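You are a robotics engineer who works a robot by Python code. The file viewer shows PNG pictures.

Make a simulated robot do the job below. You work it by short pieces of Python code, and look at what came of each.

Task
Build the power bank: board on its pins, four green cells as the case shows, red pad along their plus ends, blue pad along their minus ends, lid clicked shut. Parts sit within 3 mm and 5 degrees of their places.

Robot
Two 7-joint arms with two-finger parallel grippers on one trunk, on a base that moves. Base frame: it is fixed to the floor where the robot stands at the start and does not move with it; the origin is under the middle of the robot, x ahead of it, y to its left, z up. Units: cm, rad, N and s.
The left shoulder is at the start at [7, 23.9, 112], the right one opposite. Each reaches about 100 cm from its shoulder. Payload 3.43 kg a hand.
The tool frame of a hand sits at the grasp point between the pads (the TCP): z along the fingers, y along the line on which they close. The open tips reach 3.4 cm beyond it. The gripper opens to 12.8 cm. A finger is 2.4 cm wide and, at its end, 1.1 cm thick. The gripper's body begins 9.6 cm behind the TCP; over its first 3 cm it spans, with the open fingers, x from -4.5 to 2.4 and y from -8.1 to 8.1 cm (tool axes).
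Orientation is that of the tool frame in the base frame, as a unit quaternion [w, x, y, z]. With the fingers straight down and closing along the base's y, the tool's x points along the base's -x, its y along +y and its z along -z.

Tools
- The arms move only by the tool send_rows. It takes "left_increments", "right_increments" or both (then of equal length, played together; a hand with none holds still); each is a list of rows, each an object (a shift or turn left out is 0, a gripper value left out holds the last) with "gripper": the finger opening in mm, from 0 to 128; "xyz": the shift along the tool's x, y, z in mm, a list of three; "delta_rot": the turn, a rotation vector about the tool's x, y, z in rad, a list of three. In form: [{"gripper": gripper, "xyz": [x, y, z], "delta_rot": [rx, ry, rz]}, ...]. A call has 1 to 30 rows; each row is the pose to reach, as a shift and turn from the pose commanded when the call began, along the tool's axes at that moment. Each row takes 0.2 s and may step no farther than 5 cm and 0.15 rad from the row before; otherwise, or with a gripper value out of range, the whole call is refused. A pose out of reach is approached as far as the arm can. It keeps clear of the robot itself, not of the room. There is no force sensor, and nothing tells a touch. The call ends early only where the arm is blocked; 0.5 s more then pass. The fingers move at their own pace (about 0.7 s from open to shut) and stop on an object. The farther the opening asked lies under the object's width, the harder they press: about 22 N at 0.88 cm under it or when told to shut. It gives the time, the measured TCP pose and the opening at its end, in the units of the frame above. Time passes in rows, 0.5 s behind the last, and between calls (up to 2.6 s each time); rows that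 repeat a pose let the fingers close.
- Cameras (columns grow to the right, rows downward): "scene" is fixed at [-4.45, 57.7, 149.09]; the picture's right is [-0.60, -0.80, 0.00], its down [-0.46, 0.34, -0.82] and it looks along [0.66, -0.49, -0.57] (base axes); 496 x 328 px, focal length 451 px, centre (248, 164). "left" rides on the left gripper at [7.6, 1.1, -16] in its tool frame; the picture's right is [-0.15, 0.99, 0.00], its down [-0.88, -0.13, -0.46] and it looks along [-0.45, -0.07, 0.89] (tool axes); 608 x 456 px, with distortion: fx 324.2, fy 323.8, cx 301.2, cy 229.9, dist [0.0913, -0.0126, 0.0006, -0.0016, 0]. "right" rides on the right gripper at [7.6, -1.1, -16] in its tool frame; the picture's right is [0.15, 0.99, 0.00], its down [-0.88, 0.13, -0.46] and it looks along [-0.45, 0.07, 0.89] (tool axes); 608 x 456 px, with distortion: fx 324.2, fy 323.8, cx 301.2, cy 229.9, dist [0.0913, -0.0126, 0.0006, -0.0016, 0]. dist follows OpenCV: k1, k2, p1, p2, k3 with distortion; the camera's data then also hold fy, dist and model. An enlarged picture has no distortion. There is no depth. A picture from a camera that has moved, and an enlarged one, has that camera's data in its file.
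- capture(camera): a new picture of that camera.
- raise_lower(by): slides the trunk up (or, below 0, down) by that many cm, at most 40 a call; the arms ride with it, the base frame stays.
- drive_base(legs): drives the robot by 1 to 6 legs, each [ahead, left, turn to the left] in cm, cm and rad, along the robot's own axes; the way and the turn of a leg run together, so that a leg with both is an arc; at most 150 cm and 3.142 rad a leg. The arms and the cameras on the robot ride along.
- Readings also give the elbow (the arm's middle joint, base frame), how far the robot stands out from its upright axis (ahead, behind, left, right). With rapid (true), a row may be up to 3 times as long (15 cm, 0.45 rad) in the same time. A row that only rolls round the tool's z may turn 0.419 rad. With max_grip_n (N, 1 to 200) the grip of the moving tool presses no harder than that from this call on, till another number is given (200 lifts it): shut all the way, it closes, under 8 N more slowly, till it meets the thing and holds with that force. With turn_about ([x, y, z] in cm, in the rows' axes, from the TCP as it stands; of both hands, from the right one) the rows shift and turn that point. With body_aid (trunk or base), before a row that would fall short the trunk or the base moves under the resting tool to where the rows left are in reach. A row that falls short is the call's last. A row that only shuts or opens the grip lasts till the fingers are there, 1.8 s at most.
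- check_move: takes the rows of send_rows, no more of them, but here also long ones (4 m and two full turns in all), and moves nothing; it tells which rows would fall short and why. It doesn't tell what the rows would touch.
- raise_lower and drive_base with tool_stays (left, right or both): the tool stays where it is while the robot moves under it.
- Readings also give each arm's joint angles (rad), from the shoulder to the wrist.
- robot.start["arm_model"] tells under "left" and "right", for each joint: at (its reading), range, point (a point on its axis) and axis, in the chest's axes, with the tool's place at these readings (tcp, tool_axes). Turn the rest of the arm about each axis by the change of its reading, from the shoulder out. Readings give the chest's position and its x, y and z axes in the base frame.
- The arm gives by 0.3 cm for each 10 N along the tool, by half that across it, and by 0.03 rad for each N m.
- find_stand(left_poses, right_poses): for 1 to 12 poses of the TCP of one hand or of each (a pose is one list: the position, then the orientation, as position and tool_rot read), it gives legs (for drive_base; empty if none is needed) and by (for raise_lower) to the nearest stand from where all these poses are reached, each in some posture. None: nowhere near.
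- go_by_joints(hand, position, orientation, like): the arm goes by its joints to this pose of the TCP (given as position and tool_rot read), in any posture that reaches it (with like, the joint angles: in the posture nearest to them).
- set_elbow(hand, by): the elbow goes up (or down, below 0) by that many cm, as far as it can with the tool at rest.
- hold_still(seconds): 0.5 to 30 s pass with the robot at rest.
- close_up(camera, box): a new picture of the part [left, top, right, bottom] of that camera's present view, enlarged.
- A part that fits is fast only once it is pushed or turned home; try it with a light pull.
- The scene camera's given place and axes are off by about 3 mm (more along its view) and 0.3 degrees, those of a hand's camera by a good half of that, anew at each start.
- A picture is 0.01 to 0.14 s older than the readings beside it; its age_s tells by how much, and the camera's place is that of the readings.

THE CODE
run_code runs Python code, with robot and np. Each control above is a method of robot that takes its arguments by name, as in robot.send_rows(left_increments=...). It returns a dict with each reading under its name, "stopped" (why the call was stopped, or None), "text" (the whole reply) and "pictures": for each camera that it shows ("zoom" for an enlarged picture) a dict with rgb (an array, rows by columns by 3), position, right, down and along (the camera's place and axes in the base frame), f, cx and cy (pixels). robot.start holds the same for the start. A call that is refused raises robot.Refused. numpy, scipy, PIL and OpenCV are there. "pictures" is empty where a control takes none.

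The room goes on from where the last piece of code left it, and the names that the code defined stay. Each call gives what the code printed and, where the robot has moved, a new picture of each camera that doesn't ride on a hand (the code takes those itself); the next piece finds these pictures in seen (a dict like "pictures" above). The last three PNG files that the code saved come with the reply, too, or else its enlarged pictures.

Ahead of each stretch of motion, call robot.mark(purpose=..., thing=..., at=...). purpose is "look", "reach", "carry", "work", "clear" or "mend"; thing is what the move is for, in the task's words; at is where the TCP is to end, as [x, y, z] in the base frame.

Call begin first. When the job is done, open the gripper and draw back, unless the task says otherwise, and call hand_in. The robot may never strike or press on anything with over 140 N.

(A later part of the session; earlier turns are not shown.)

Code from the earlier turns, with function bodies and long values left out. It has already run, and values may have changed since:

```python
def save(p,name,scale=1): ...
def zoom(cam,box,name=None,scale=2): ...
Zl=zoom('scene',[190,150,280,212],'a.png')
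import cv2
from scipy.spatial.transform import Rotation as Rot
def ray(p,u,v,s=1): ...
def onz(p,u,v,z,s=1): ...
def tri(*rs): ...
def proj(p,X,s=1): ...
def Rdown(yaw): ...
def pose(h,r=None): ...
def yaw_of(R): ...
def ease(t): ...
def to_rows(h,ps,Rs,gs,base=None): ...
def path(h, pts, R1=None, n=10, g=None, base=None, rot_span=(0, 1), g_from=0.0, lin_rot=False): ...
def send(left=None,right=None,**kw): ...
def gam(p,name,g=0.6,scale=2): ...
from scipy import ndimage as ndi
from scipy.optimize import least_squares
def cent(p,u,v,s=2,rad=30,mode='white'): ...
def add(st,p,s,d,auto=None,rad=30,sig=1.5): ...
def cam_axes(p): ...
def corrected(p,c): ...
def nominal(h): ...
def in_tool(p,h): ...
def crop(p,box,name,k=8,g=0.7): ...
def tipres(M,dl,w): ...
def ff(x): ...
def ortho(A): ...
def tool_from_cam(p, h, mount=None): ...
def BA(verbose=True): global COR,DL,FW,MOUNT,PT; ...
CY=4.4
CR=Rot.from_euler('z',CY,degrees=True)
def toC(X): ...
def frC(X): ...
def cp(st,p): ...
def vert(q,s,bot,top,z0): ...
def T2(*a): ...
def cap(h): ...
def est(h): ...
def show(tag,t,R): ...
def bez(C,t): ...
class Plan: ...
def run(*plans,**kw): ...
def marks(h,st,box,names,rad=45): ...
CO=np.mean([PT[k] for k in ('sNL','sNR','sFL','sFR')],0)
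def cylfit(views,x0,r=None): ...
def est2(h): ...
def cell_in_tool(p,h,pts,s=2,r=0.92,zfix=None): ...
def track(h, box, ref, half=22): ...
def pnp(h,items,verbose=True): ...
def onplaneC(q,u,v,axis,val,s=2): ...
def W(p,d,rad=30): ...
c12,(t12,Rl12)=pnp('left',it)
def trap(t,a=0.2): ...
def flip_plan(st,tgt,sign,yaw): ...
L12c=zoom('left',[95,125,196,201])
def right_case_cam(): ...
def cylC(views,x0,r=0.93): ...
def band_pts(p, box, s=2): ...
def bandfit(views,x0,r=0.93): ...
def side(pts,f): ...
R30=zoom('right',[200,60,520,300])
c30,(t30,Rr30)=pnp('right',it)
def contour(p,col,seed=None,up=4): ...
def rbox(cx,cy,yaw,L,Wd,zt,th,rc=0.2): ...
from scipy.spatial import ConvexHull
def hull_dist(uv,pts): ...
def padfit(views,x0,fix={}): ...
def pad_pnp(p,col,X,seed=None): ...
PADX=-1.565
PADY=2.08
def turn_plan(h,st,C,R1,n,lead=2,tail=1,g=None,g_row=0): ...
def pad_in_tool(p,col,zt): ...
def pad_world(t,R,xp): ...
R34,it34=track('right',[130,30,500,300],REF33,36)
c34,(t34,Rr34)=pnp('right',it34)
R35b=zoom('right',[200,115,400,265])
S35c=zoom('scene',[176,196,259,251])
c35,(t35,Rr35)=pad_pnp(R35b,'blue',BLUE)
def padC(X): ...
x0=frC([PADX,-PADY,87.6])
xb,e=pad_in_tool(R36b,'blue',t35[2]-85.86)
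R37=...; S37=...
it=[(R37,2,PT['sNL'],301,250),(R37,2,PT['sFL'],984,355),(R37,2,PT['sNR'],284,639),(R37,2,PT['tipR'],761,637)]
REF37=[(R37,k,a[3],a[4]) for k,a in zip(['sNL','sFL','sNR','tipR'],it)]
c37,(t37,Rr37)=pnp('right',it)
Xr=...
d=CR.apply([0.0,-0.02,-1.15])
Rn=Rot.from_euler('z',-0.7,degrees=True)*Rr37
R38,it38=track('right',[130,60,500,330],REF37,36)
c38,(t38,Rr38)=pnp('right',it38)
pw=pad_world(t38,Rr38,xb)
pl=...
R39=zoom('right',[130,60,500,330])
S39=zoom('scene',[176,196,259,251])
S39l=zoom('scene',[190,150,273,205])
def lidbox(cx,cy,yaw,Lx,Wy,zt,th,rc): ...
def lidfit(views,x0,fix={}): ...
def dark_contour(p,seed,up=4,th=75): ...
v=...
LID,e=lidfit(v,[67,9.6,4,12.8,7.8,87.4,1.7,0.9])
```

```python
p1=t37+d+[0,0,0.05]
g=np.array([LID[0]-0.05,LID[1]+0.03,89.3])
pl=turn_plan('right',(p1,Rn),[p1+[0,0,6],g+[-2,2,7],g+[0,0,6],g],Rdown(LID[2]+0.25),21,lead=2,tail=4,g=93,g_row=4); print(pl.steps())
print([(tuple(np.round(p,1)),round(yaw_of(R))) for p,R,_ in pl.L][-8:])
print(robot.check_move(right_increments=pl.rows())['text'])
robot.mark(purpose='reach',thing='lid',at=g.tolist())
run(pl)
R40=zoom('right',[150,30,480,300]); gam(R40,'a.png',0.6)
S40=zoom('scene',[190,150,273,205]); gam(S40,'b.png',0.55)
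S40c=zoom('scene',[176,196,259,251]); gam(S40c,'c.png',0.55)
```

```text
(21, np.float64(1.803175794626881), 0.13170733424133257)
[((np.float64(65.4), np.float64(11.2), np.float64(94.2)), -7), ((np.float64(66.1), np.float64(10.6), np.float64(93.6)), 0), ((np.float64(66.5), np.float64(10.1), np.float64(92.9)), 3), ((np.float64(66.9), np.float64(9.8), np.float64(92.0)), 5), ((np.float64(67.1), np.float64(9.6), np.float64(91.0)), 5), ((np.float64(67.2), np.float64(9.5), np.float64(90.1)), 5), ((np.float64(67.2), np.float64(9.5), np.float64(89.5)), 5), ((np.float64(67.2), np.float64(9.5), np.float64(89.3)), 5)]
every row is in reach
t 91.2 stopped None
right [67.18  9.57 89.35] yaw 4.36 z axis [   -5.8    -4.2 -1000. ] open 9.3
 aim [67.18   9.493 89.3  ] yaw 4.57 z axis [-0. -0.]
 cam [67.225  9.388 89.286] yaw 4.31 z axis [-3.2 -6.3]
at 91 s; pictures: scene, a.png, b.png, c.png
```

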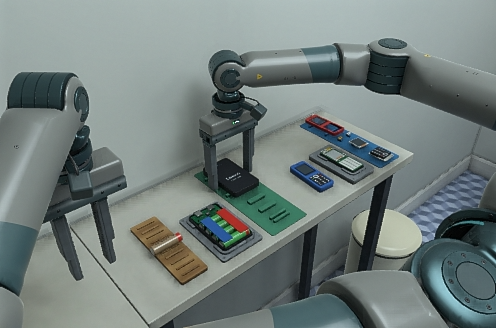

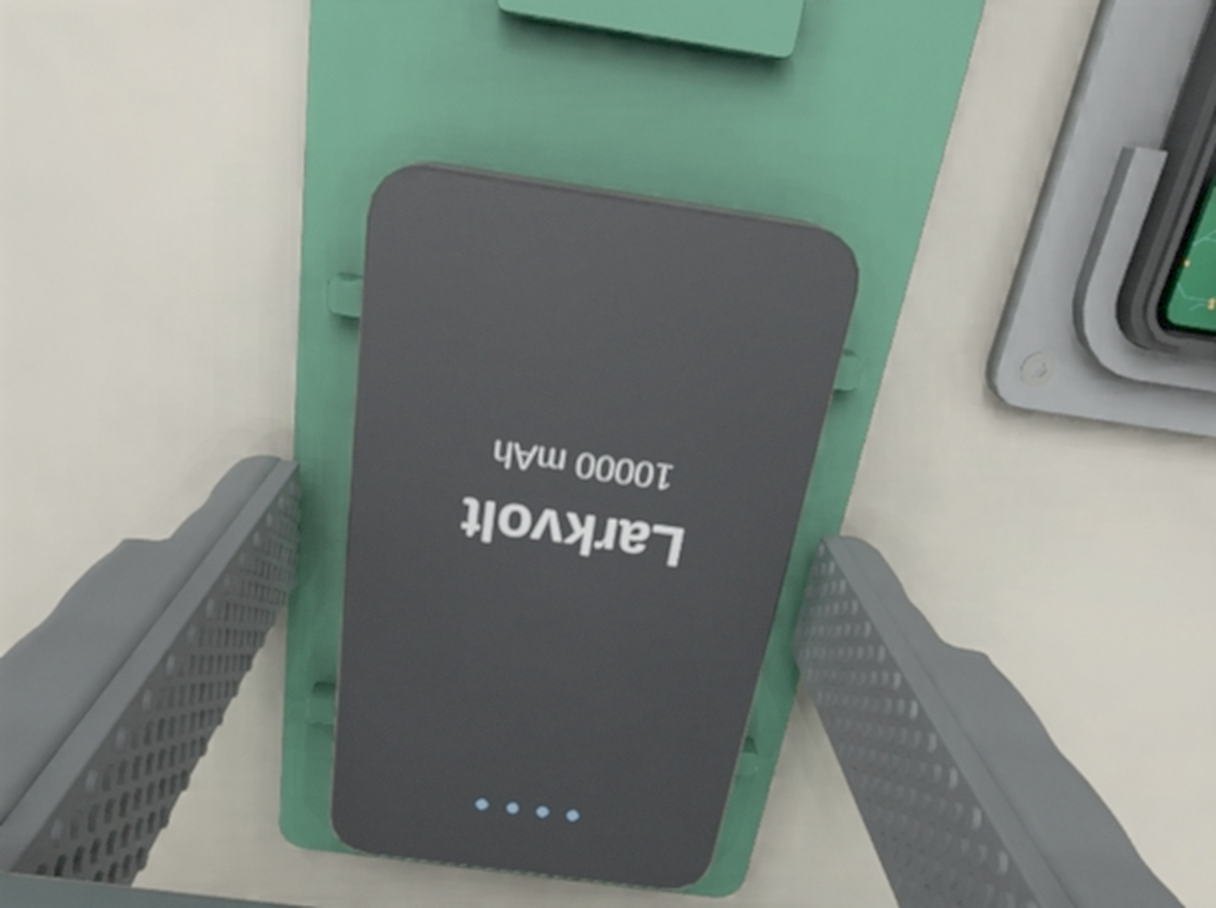

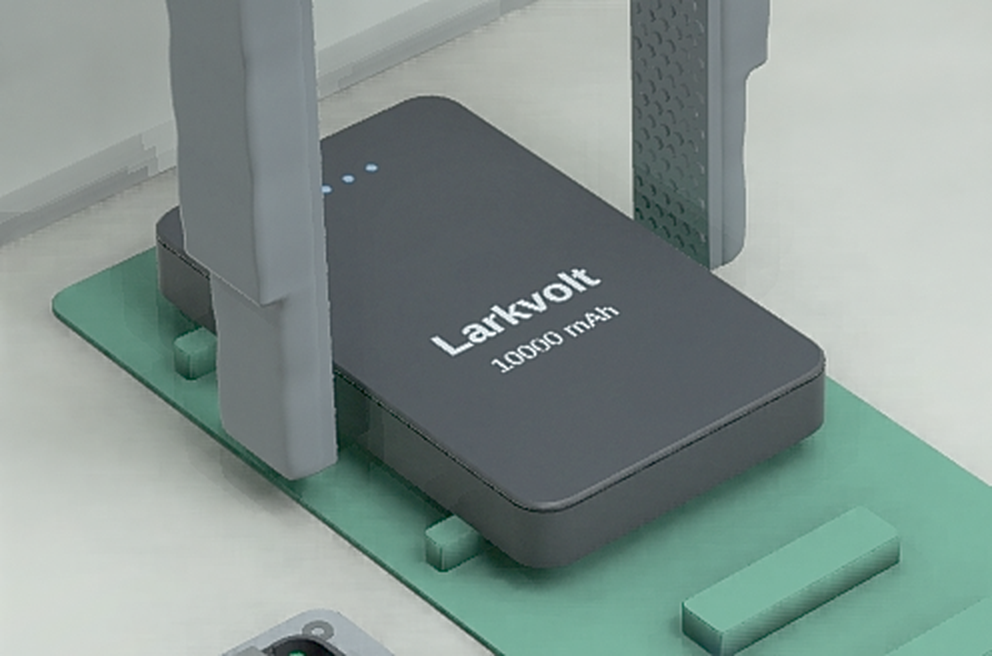

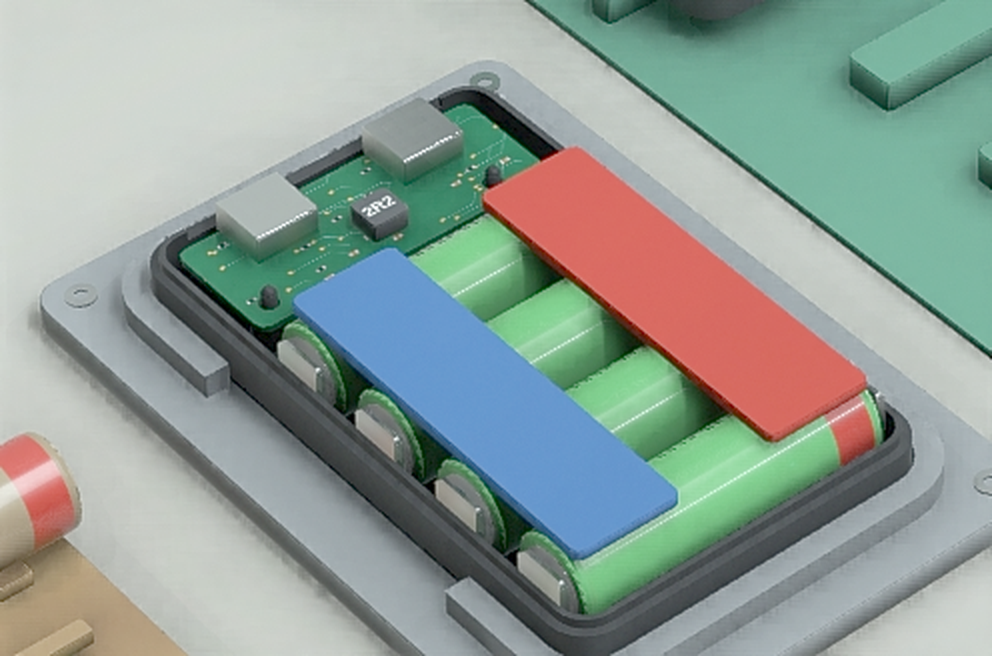

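```python
it=[(R39,2,PT['sNL'],284,267),(R39,2,PT['sFL'],1006,365),(R39,2,PT['sNR'],277,669),(R39,2,PT['tipR'],773,662)]
c39,(t39,Rr39)=pnp('right',it)
for col,sy,s1,s2 in (('red',-1,(680,290),(530,650)),('blue',1,(480,400),(550,460))):
    x0=frC([PADX,sy*PADY,87.6])
    X,e=padfit([(cp('S',S40c),contour(S40c,col,s1)),(corrected(R39,c39),contour(R39,col,s2))],[x0[0],x0[1],CY-90,8.06,2.225,87.6,0.18],{3:8.06,4:2.225,6:0.18}); print(col,padC(X),e)
v2=v+[(corrected(R40,MOUNT['R']),None)]
def overlay(q,nm,curves,g=0.5):
    im=cv2.cvtColor(cv2.resize(np.clip((q['rgb']/255.)**g*255,0,255).astype(np.uint8),None,fx=2,fy=2,interpolation=cv2.INTER_CUBIC),cv2.COLOR_RGB2BGR)
    for X,colr in curves: cv2.polylines(im,[(proj(q,X,2)*16-8).astype(np.int32)],True,colr,1,cv2.LINE_AA,4)
    cv2.imwrite(nm,im)
rim=lambda z,dd=0: lidbox(CO[0],CO[1],CY,12.56-2*dd,7.62-2*dd,z,0,0.81-dd)[:24]
cur=[(rim(86.35),(0,0,255)),(rim(86.6,0.17),(0,255,255))]
overlay(cp('S',S40c),'a.png',cur); overlay(corrected(R34,c34),'b.png',cur); overlay(corrected(L12c,c12),'c.png',cur)
```

```text
pnp d [0.128 0.01  0.083] [-0.014  0.025  0.113] res [ 0.  -0.4 -1.  -0.1  0.1 -1.2  1.   4.4]
red (array([-1.485, -2.084, 87.539]), np.float64(-0.37150803053644665)) 0.8909209125188511
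blue (array([-1.538,  2.095, 87.54 ]), np.float64(-0.7139039512651948)) 0.6928050189543455
at 91 s; pictures: a.png, b.png, c.png
```

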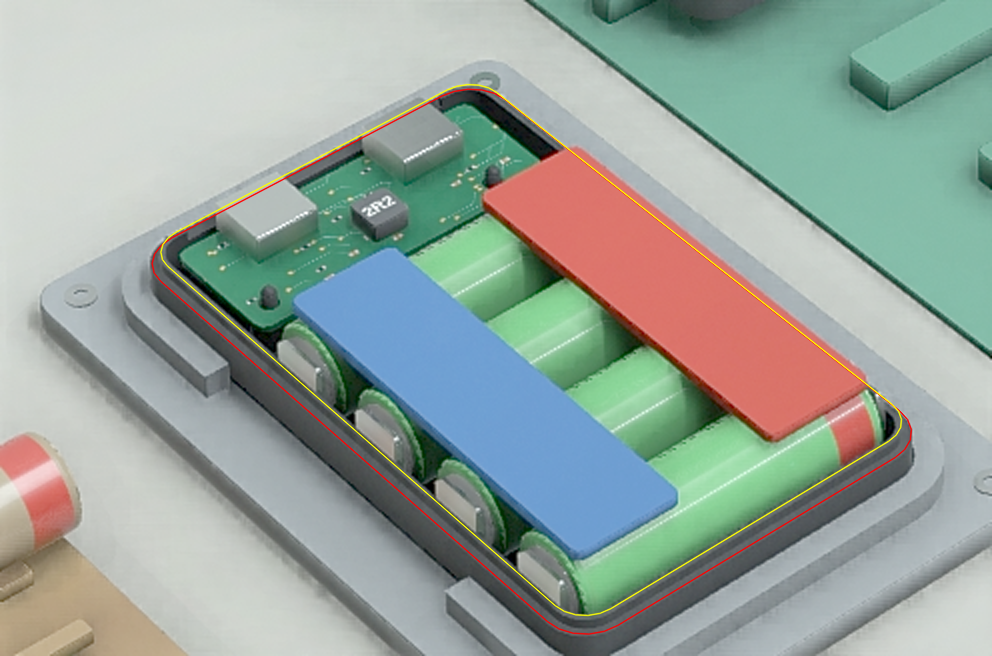

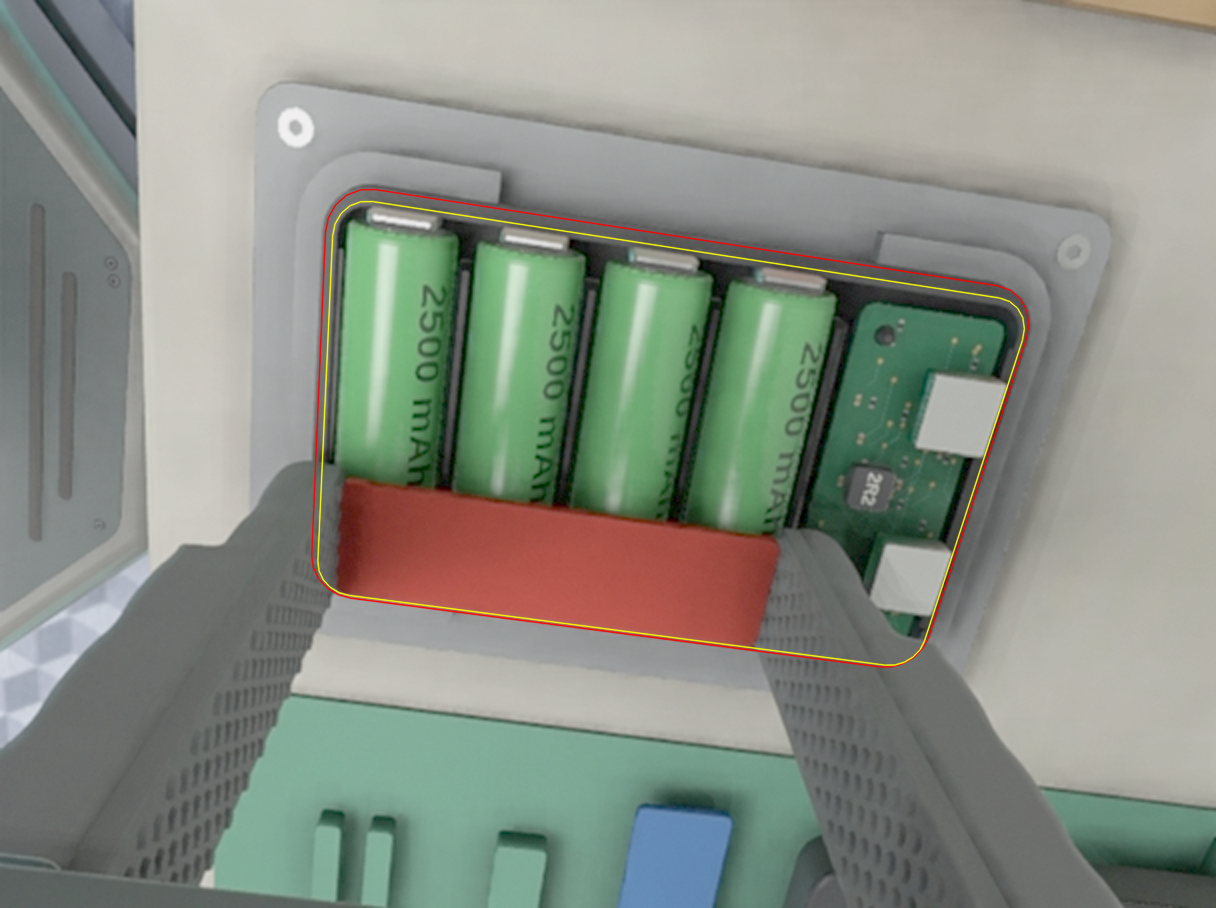

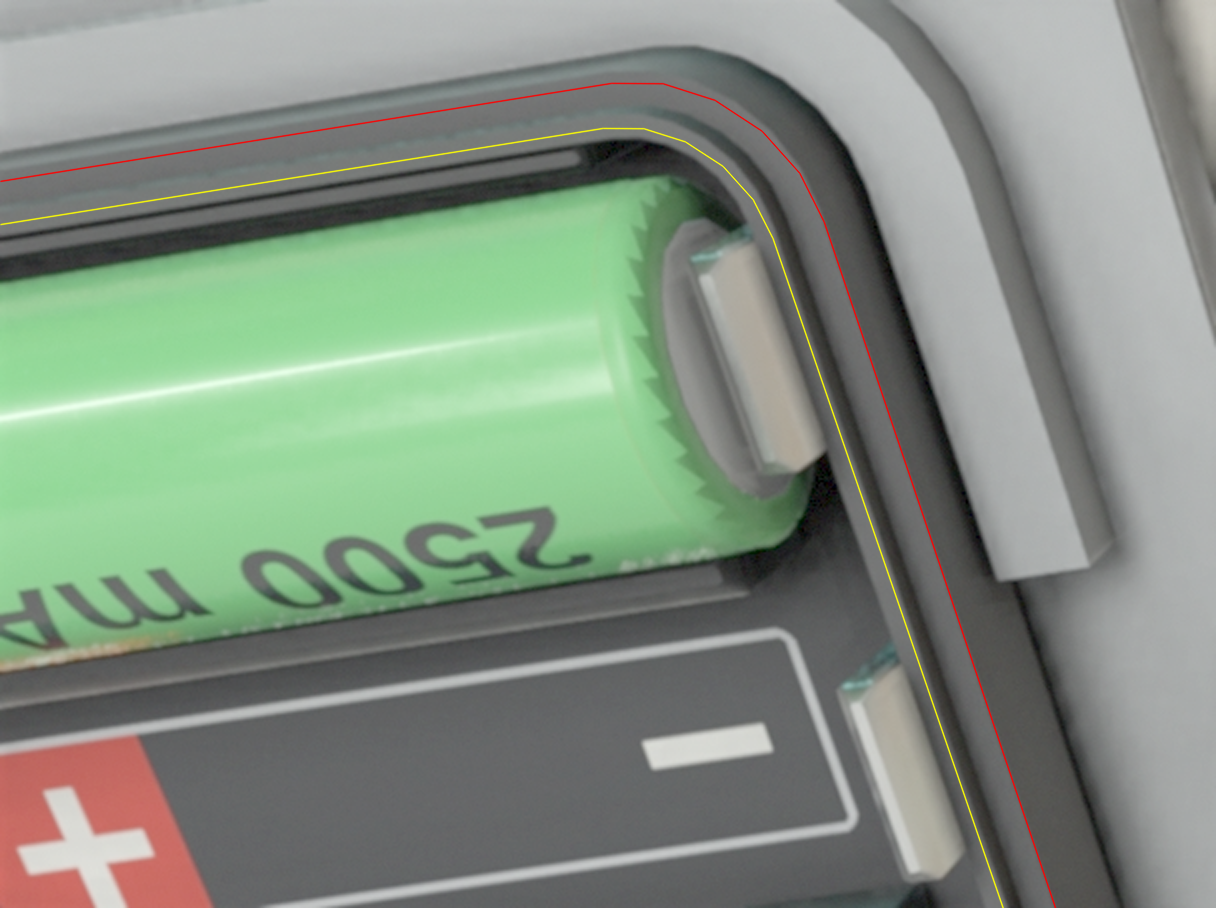

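```python
def lid_contour(p,seed,up=4):
    im=cv2.resize(cv2.GaussianBlur(p['rgb'].astype(np.float32),(0,0),0.6),None,fx=up,fy=up,interpolation=cv2.INTER_CUBIC)
    m=(im[...,1]-im[...,2]<6)&(im.max(2)<70); m=ndi.binary_opening(m,iterations=4); lab,n=ndi.label(m); k=lab[int(seed[1]*up/2),int(seed[0]*up/2)]
    c=max(cv2.findContours((lab==k).astype(np.uint8),cv2.RETR_EXTERNAL,cv2.CHAIN_APPROX_NONE)[0],key=len)[:,0]
    return (c[::25]+0.5)*2/up
pts40=lid_contour(R40,(600,350))
c0=MOUNT['R']; vS=(cp('S',Zl),dark_contour(Zl,(400,200)))
def f(x):
    c=x[:6]; q=corrected(R40,c); B=lidbox(*x[6:])
    return np.concatenate([hull_dist(proj(q,B,2),pts40)]+[hull_dist(proj(a,B,2),b) for a,b in v]+[(c-c0)/np.array([.12]*3+[.0015]*3),(proj(q,PT['sFR'],2)[0]-[1037,369])])
s=least_squares(f,np.r_[c0,LID],loss='cauchy',f_scale=1.5); c40=s.x[:6]; LID=s.x[6:]; print(LID,np.median(np.abs(s.fun)))
t40,Rr40=tool_from_cam(corrected(R40,c40),'right',c0); show('tool',t40,Rr40)
pl=Plan('right',(t40,Rr40)).grip(66,1)
robot.mark(purpose='reach',thing='lid',at=t40.tolist())
r=run(pl)
R41=zoom('right',[150,30,480,300]); gam(R41,'a.png',0.6)
off=Rr40.inv().apply(np.array([LID[0],LID[1],LID[5]])-t40); print('lid top in tool',off)
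if 7.3<r['right_opening']<7.8:
    tgt=frC([off[0]-0.02,-0.05,87.45+1.5+off[2]])
    pl=Plan('right',(t40,Rr40)).to([t40+[0,0,7],tgt+[0,0,4.5],tgt+[0,0,3.5],tgt],Rdown(CY+0.15),n=15); print(pl.steps())
    print([tuple(np.round(toC(p),1).tolist()) for p,R,_ in pl.L])
    robot.mark(purpose='carry',thing='lid',at=tgt.tolist())
    run(pl)
    R42=zoom('right',[150,30,480,300]); gam(R42,'b.png',0.6)
    S42=zoom('scene',[176,196,259,260]); gam(S42,'c.png',0.5)
```

```text
[67.235  9.462  4.335 12.586  7.597 87.034  1.498  0.794] 0.4622610049166269
tool [67.335  9.352 89.206] yaw 4.33 z axis [-13.4  -7.8]
t 91.8 stopped None
right [67.19  9.54 89.34] yaw 4.36 z axis [   -5.8    -4.2 -1000. ] open 7.55
 aim [67.335  9.352 89.206] yaw 4.33 z axis [-13.4  -7.8]
 cam [67.225  9.356 89.271] yaw 4.34 z axis [-3.7 -6.7]
lid top in tool [0.061 0.132 2.172]
(15, np.float64(2.8773366040453308), 0.0015935886968641766)
[(11.7, -12.4, 89.6), (11.6, -12.2, 90.5), (11.1, -11.7, 91.7), (10.0, -10.6, 92.9), (8.5, -9.0, 93.9), (6.6, -7.0, 94.5), (4.6, -4.9, 94.8), (2.9, -3.0, 94.8), (1.5, -1.6, 94.4), (0.7, -0.7, 93.8), (0.3, -0.3, 93.2), (0.1, -0.1, 92.4), (0.0, -0.1, 91.8), (0.0, -0.1, 91.3), (0.0, -0.0, 91.1)]
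t 95.2 stopped None
right [54.61 20.94 91.32] yaw 4.81 z axis [    7.8     4.3 -1000. ] open 7.55
 aim [54.755 20.758 91.122] yaw 4.55 z axis [-0.  0.]
 cam [54.596 20.974 91.258] yaw 4.77 z axis [7.7 5.3]
at 95 s; pictures: scene, a.png, b.png, c.png
```

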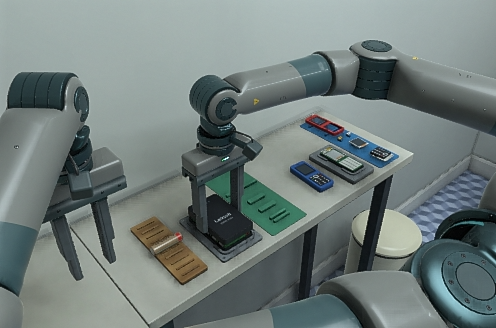

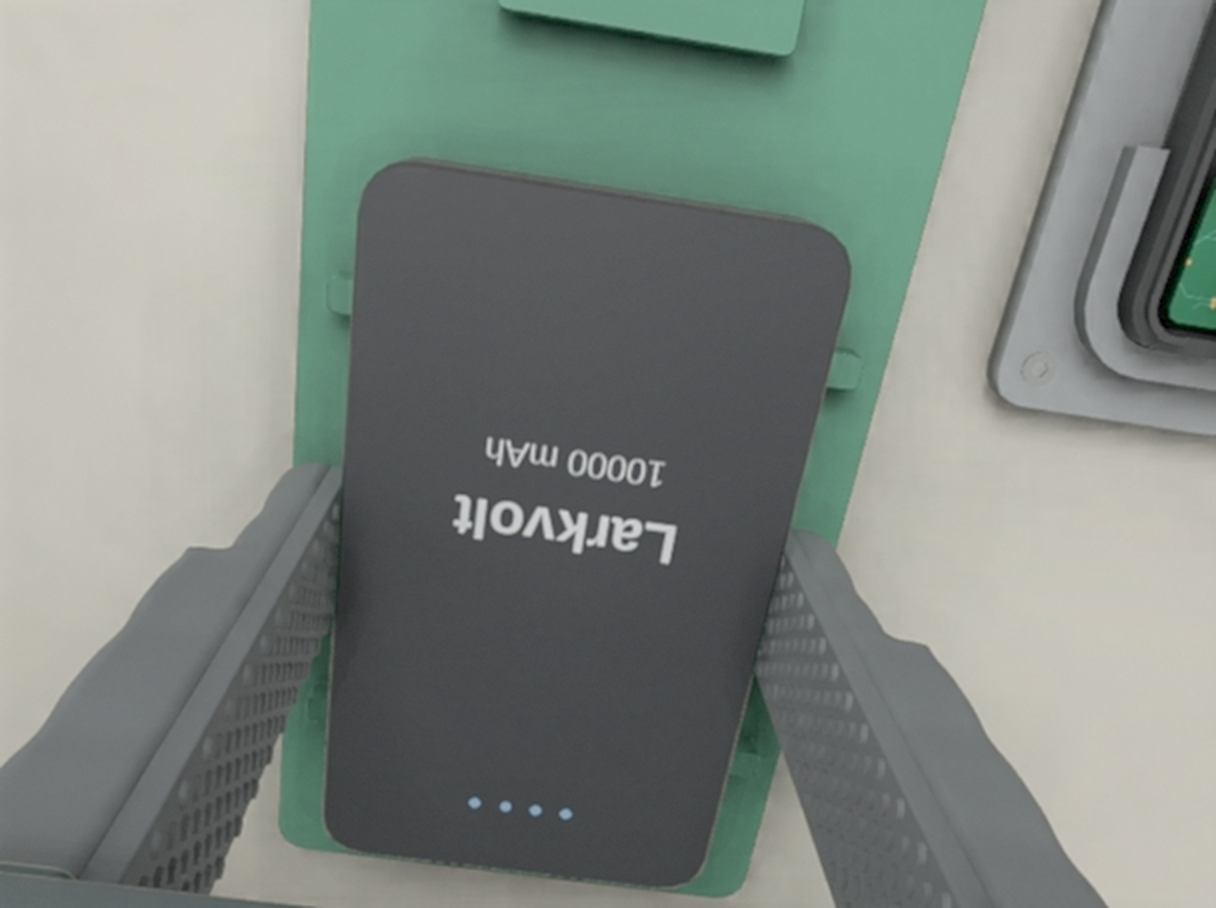

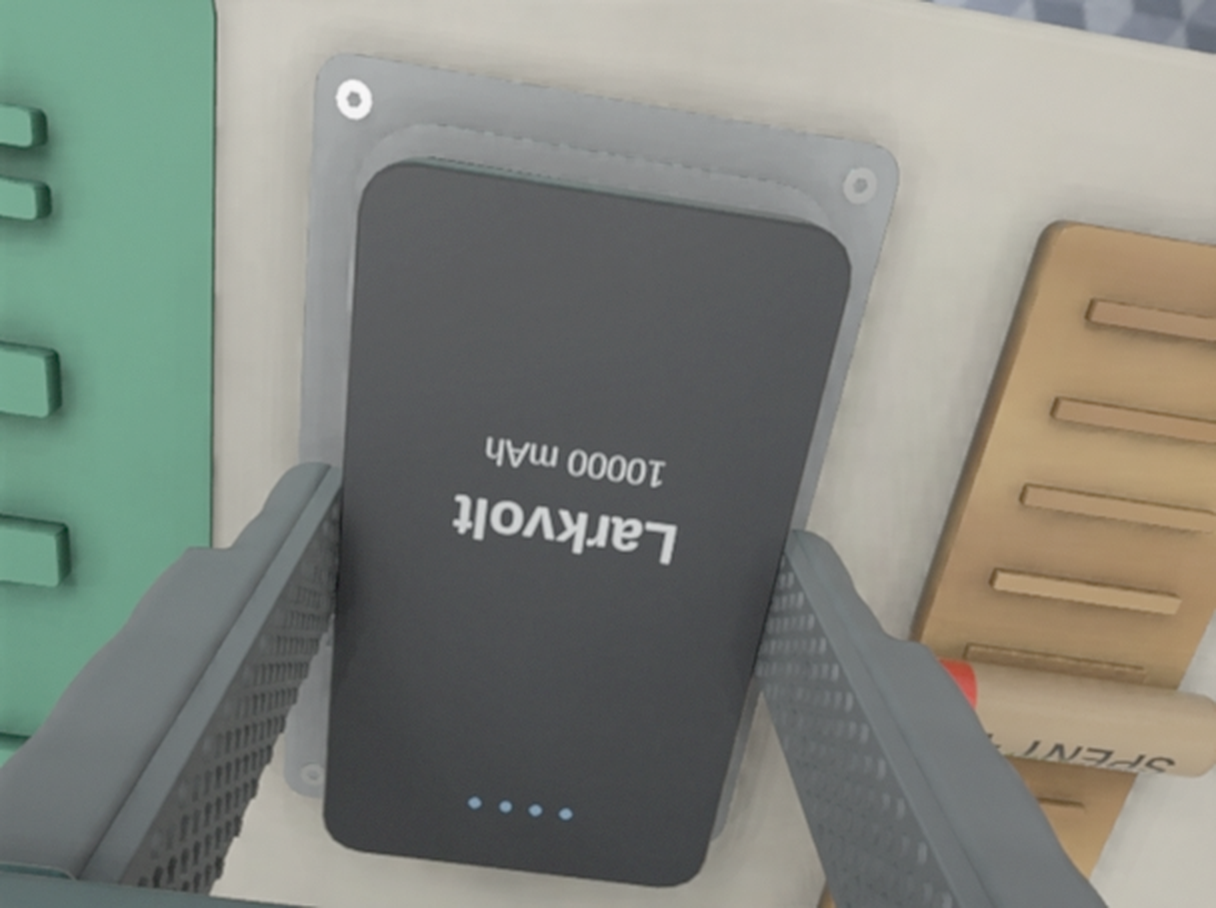

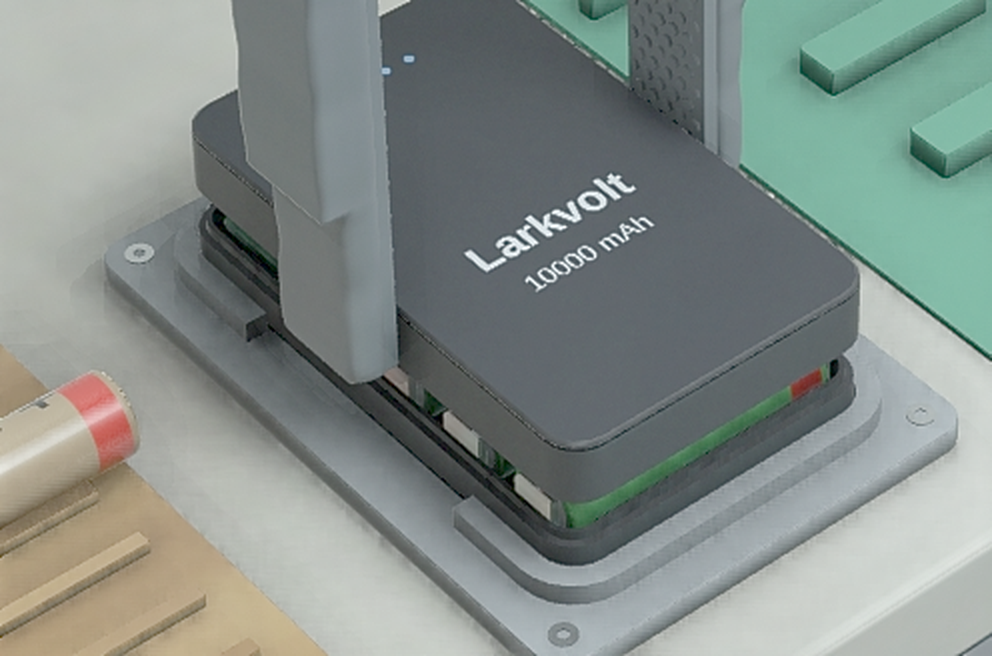

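```python
def lid_model(sh):
    Lx,Wy,H,rc,ch=sh
    a=lidbox(0,0,0,Lx,Wy,-ch,H-ch,rc); b=lidbox(0,0,0,Lx-2*ch,Wy-2*ch,0,0,rc-ch)[:24]
    return np.r_[a,b]
def place(M,x): return Rot.from_euler('ZYX',[x[3],x[4],x[5]],degrees=True).apply(M)+x[:3]
LEDS40=[cent(R40,u,w,2,12) for u,w in [(573,816),(542,812),(512,808),(482,804)]]
LEDSl=[cent(Zl,u,w,2,9) for u,w in [(287,177),(308,168),(328,158),(348,149)]]
def f(x):
    c=x[:6]; q=corrected(R40,c); X=np.r_[x[6:10],0,0]; B=place(lid_model(x[10:15]),X)
    leds=place(np.array([[x[15],k*x[16],0] for k in (1.5,.5,-.5,-1.5)]),X)
    rob=np.concatenate([hull_dist(proj(q,B,2),pts40)]+[hull_dist(proj(a,B,2),b) for a,b in v])
    rob=np.sign(rob)*np.sqrt(2.25*np.log1p(rob**2/2.25))/3
    return np.r_[rob,(c-c0)/np.array([.12]*3+[.001]*3),proj(q,PT['sFR'],2)[0]-[1037,369],(proj(q,leds,2)-LEDS40).ravel()/0.7,(proj(v[0][0],leds,2)-LEDSl).ravel()/0.7,(x[14]-0.08)/0.03]
s=least_squares(f,np.r_[c0,LID[0],LID[1],LID[5],LID[2],12.6,7.62,1.5,0.8,0.08,4.5,0.6]); xs=s.x; SH=xs[10:15]
print(xs[6:],s.fun[-19:]); show('tool40',*tool_from_cam(corrected(R40,xs[:6]),'right',c0))
LEDM=np.array([[xs[15],k*xs[16],0] for k in (1.5,.5,-.5,-1.5)])
L42=zoom('left',[0,150,150,310]); gam(L42,'a.png',0.5)
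S42b=zoom('scene',[178,188,261,243]); gam(S42b,'b.png',0.5)
S42c=zoom('scene',[195,208,278,263]); gam(S42c,'c.png',0.5)
```

```text
[67.211  9.467 87.144  4.326 12.594  7.584  1.56   0.789  0.091  4.722  0.59 ] [ 1.383  0.504  0.026 -0.035  0.14  -0.144 -0.451 -0.188  0.299 -0.214 -0.428 -0.46  -0.447  0.034  0.202  0.161 -0.225  0.236  0.377]
tool40 [67.273  9.355 89.201] yaw 4.29 z axis [-3.6 -6. ]
at 95 s; pictures: a.png, b.png, c.png
```

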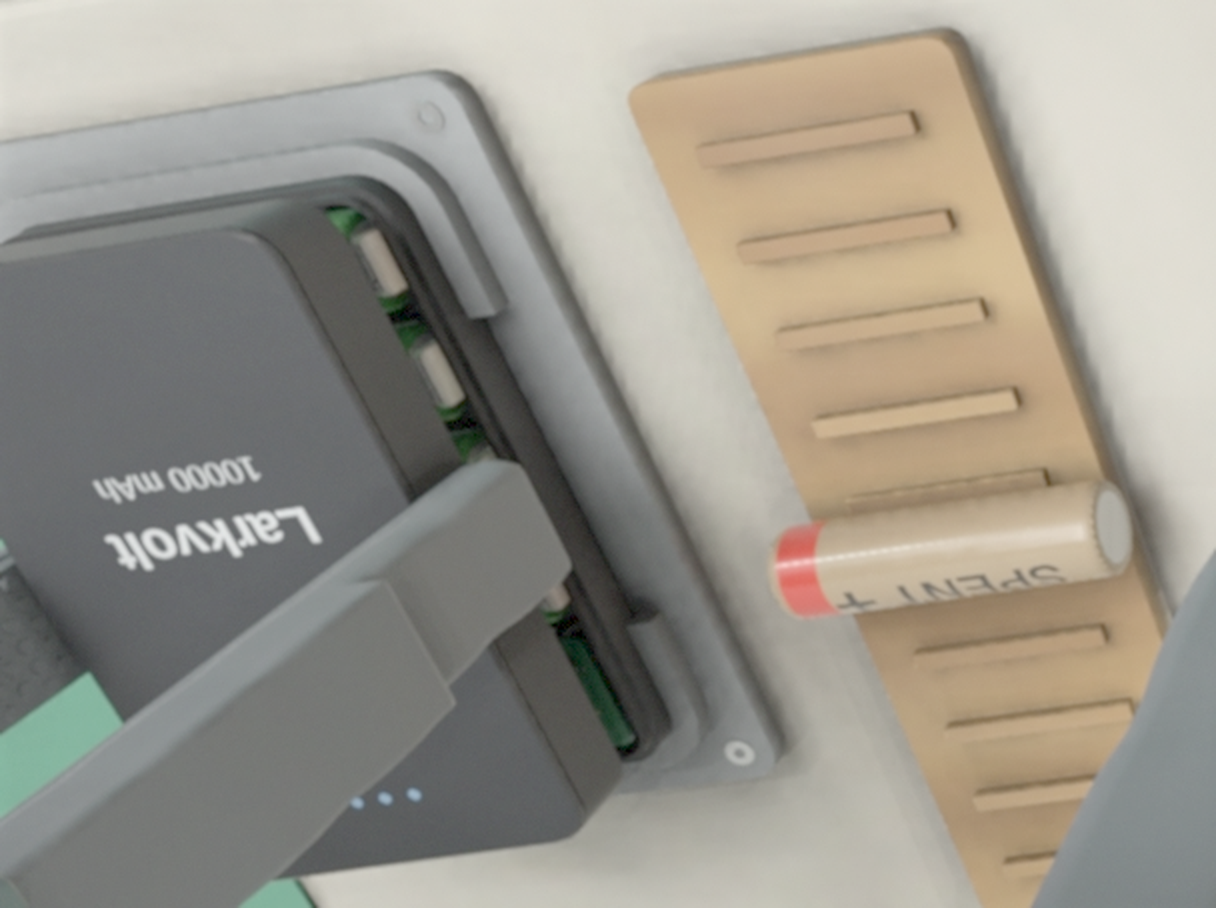

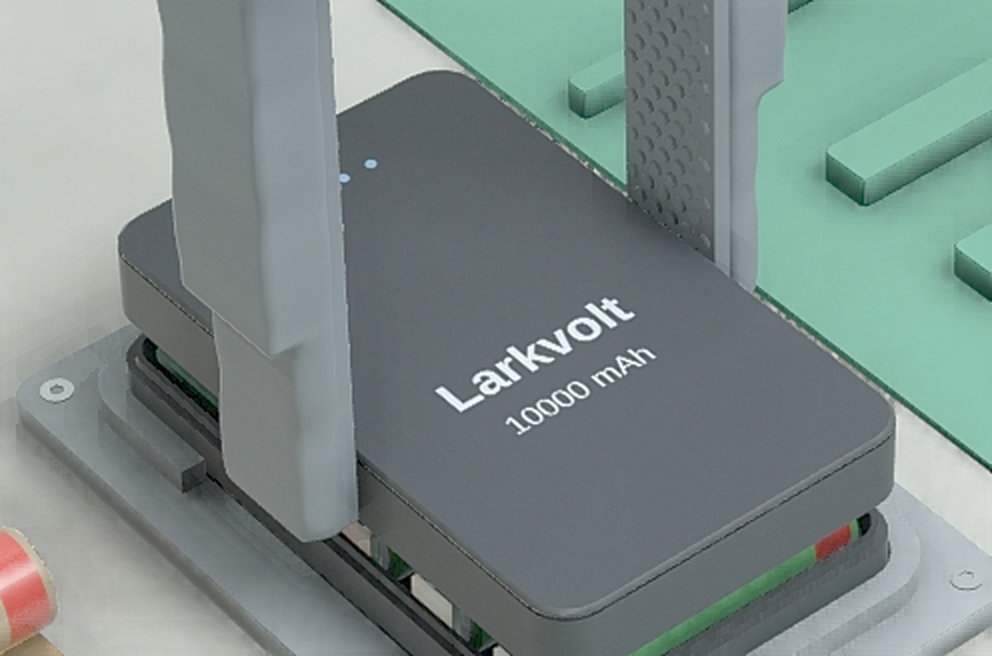

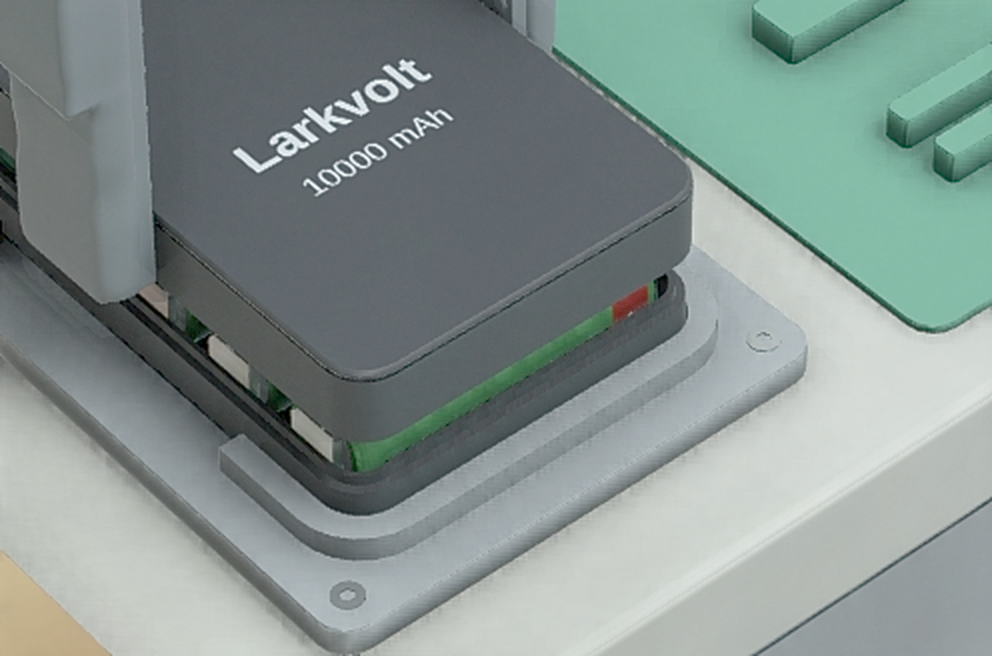

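```python
it=[(R42,2,PT['sNR'],354,99),(R42,2,PT['sNL'],860,186),(R42,2,PT['sFR'],312,775)]
REF42=[(R42,k,a[3],a[4]) for k,a in zip(['sNR','sNL','sFR'],it)]
c42,(t42,Rr42)=pnp('right',it); show('tool',t42,Rr42)
itl=[(L42,2,PT['sNL'],430,116),(L42,2,PT['sFL'],739,753)]
cl42,_=pnp('left',itl)
LM=lid_model(SH)
def edge_pts(q,B,excl=(),rng=7,step=10):
    uv=proj(q,B,2); hv=uv[ConvexHull(uv).vertices]; cen=hv.mean(0)
    im=cv2.GaussianBlur(np.sqrt(q['rgb'].astype(np.float32)),(0,0),0.6); H,W_=im.shape[:2]; out=[]
    for a,b in zip(hv,np.roll(hv,-1,0)):
        Ls=np.linalg.norm(b-a); n=np.array([b[1]-a[1],a[0]-b[0]])/Ls
        if n@(a-cen)<0: n=-n
        for s_ in np.arange(min(step/2,Ls/2),Ls,step):
            p=a+(b-a)*s_/Ls
            if not(12<p[0]<2*W_-12 and 12<p[1]<2*H-12) or any(e[0]<p[0]<e[2] and e[1]<p[1]<e[3] for e in excl): continue
            ts=np.arange(-rng,rng+.01,0.5); P_=(p+ts[:,None]*n)/2-0.5
            pr=np.stack([ndi.map_coordinates(im[...,k],[P_[:,1],P_[:,0]],order=1) for k in range(3)],1)
            g_=np.linalg.norm(pr[4:]-pr[:-4],axis=1); j=g_.argmax()
            if g_[j]>1.0 and 0<j<len(g_)-1: out.append(p+n*ts[j+2])
    return np.array(out)
def lid6(views,leds,x0):
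    x=np.array(x0,float)
    for rng in (10,6,4):
        E=[(q,edge_pts(q,place(LM,x),ex,rng)) for q,ex in views]
        def f(y):
            B=place(LM,y); Ld=place(LEDM,y)
            return np.concatenate([hull_dist(proj(q,B,2),p)/2 for q,p in E]+[(proj(q,Ld[k],2)[0]-uv)/0.7 for q,k,uv in leds])
        s=least_squares(f,x,loss='cauchy',f_scale=0.7,x_scale=[1,1,1,10,10,10]); x=s.x
    print('lid top in case',toC(x[:3]),'yaw %.2f pitch %.2f roll %.2f'%(x[3]-CY,x[4],x[5]),'med',np.median(np.abs(s.fun)),'led',np.round(s.fun[-2*len(leds):],1))
    return x,E
qr=corrected(R42,c42); ql=corrected(L42,cl42); qb=cp('S',S42b); qc=cp('S',S42c)
leds=[(qr,k,cent(R42,u,w,2,12)) for k,(u,w) in enumerate([(566,814),(535,810),(505,806),(475,803)])]+[(qb,3,cent(S42b,371,164,2,10)),(ql,0,cent(L42,415,794,2,11)),(ql,1,cent(L42,385,798,2,11))]
c_=t42+Rr42.apply([0.06,0,2.1])
x42,E=lid6([(qr,[(0,450,1216,690)]),(qb,[(165,100,365,560),(620,170,765,300)]),(qc,[(0,100,160,320),(480,0,560,60)]),(ql,[(420,450,570,630),(0,520,300,908)])],leds,np.r_[c_,4.77,-0.6,0.3])
for nm,(q,p) in zip('abc',[E[0],E[1],E[3]]):
    B=place(LM,x42); overlay(q,nm+'.png',[(B[:24],(0,0,255)),(B[24:48],(0,0,255))])
```

```text
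pnp d [-0.096 -0.053  0.039] [-0.027 -0.019 -0.048] res [ 0.5  0.3 -0.4 -0.6 -0.3  0.3]
tool [54.598 20.87  91.202] yaw 4.81 z axis [8.4 4.8]
pnp d [-0.076 -0.139 -0.05 ] [ 0.184  0.007 -0.095] res [-0.6  0.2  0.7 -0.4]
lid top in case [-0.211  0.073 89.224] yaw 0.46 pitch -0.71 roll 0.50 med 0.3154177563055036 led [ 0.9 -0.5  0.9 -0.7  0.2 -0.7  0.8 -0.6  1.   0.5 -1.1 -3.4 -1.1 -3.4]
at 95 s; pictures: a.png, b.png, c.png
```

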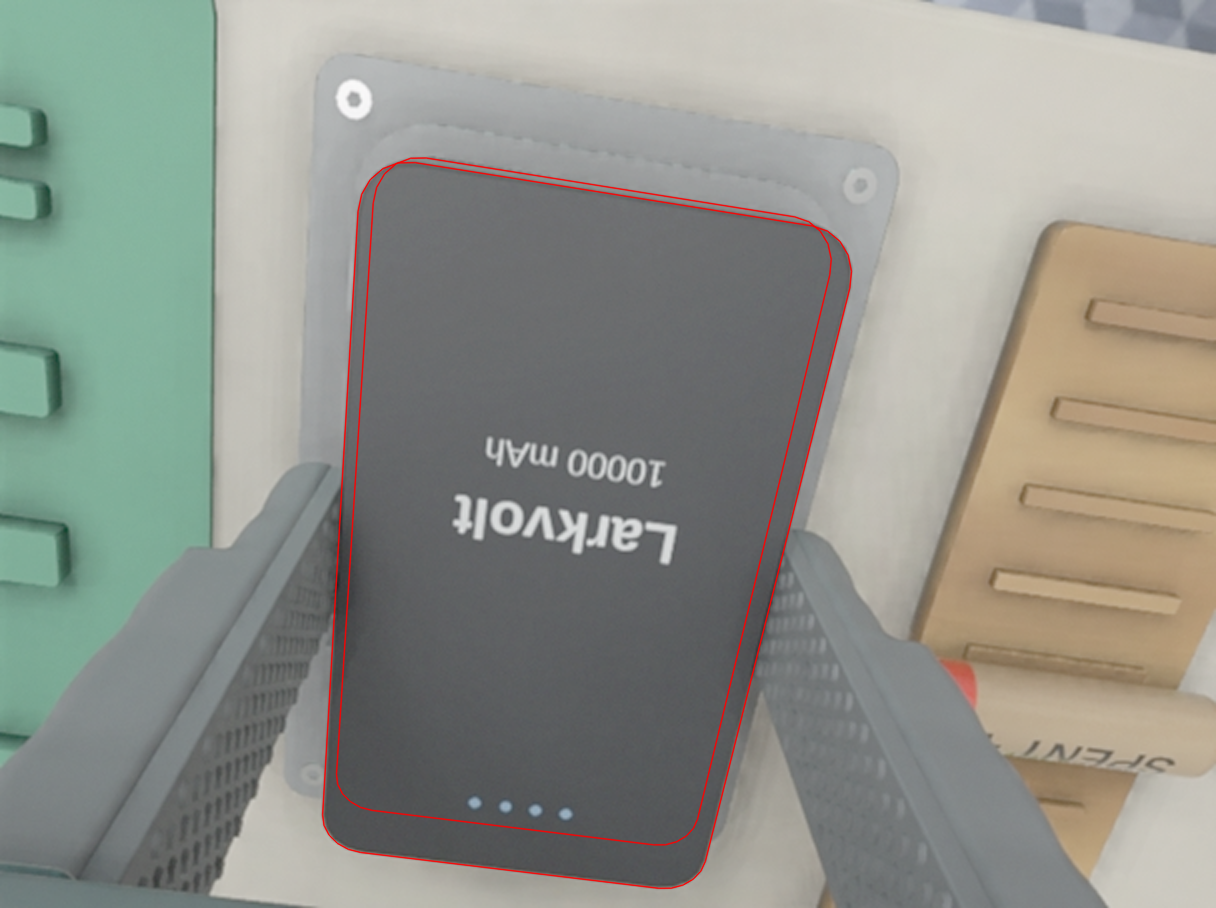

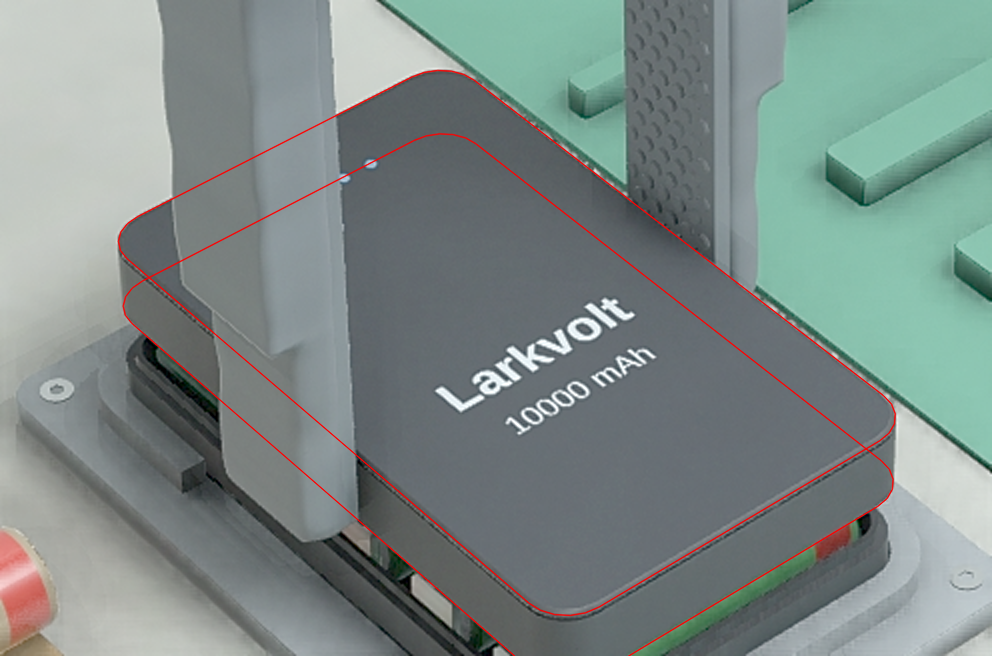

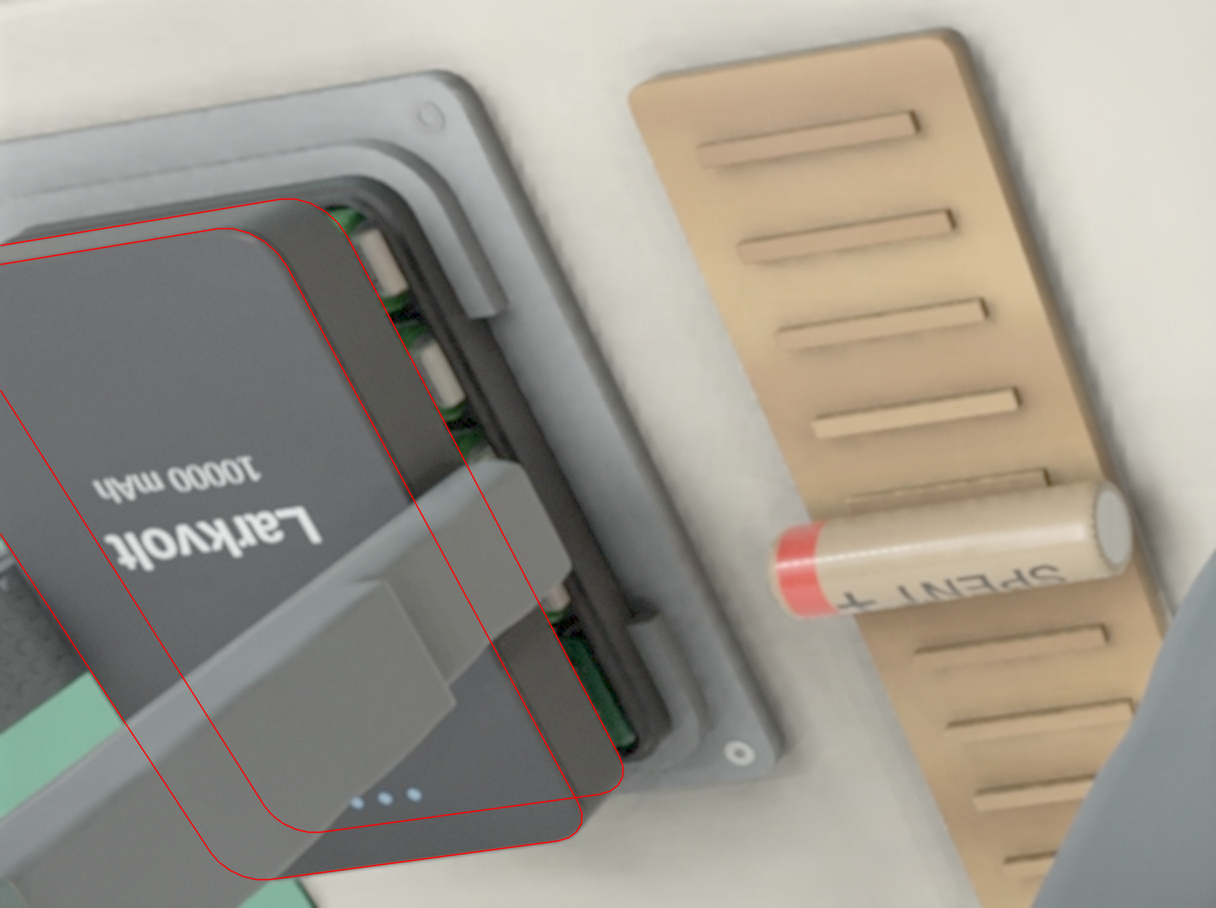

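```python
def lid_R(x): return Rot.from_euler('ZYX',x[3:6],degrees=True)
LIDREL=(Rr42.inv().apply(x42[:3]-t42),Rr42.inv()*lid_R(x42))
def lid_from_tool(t,R): return np.r_[t+R.apply(LIDREL[0]),(R*LIDREL[1]).as_euler('ZYX',degrees=True)]
def tool_for_lid(c,Rl): R=Rl*LIDREL[1].inv(); return c-R.apply(LIDREL[0]),R
tt,Rt=tool_for_lid(frC([-0.02,0,88.35]),Rot.from_euler('ZYX',[CY-0.3,0,0.1],degrees=True))
pl=Plan('right',(t42,Rr42)).to([[tt[0],tt[1],t42[2]-0.2],tt],Rt,n=5,span=(0,0.7))
robot.mark(purpose='carry',thing='lid',at=tt.tolist())
run(pl)
def measure_lid(show_=True):
    global qr,qb,qc,ql
    Rp,it_=track('right',[150,30,480,300],REF42,36); c,(t,R)=pnp('right',it_); show('tool',t,R)
    x0=lid_from_tool(t,R); print('by hand',toC(x0[:3]),x0[3]-CY,x0[4:])
    Lp,itl_=track('left',[0,150,150,310],[(L42,'sNL',430,116),(L42,'sFL',739,753)],40); cl,_=pnp('left',itl_,False)
    qr=corrected(Rp,c); ql=corrected(Lp,cl); qb=cp('S',zoom('scene',[178,190,261,245])); qc=cp('S',zoom('scene',[195,208,278,263]))
    Ld=place(LEDM,x0)
    leds=[(qr,k,cent(Rp,*proj(qr,Ld[k],2)[0],2,12)) for k in range(4)]
    x,E=lid6([(qr,[(0,450,1216,690)]),(qb,[(165,100,380,600),(620,170,780,320),(0,290,992,656)]),(qc,[(0,100,992,656),(480,0,560,100)]),(ql,[(300,100,700,760),(0,520,300,908)])],leds,x0)
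    return t,R,x
t43,Rr43,x43=measure_lid()
gam(qb,'a.png',0.5); gam(qc,'b.png',0.5); gam(ql,'c.png',0.5)
```

```text
t 96.5 stopped None
right [54.86 20.83 90.45] yaw 4.24 z axis [   -1.7    -8.1 -1000. ] open 7.55
 aim [54.818 20.826 90.327] yaw 4.04 z axis [-3.4 -3.2]
 cam [54.831 20.82  90.376] yaw 4.09 z axis [ 3.  -4.3]
pnp d [ 0.021 -0.045  0.028] [-0.068  0.02  -0.193] res [ 0.6 -0.4 -1.4 -0.4  0.6  1.4]
tool [54.817 20.843 90.34 ] yaw 4.27 z axis [ 4.5 -5.3]
by hand [-0.004  0.012 88.362] -0.06861334847125633 [-0.443 -0.053]
lid top in case [-0.008  0.008 88.361] yaw -0.09 pitch -0.21 roll 0.09 med 0.24593646205505593 led [ 0.4 -1.5  0.5 -1.8 -0.1 -1.8  0.5 -1.8]
at 97 s; pictures: scene, a.png, b.png, c.png
```

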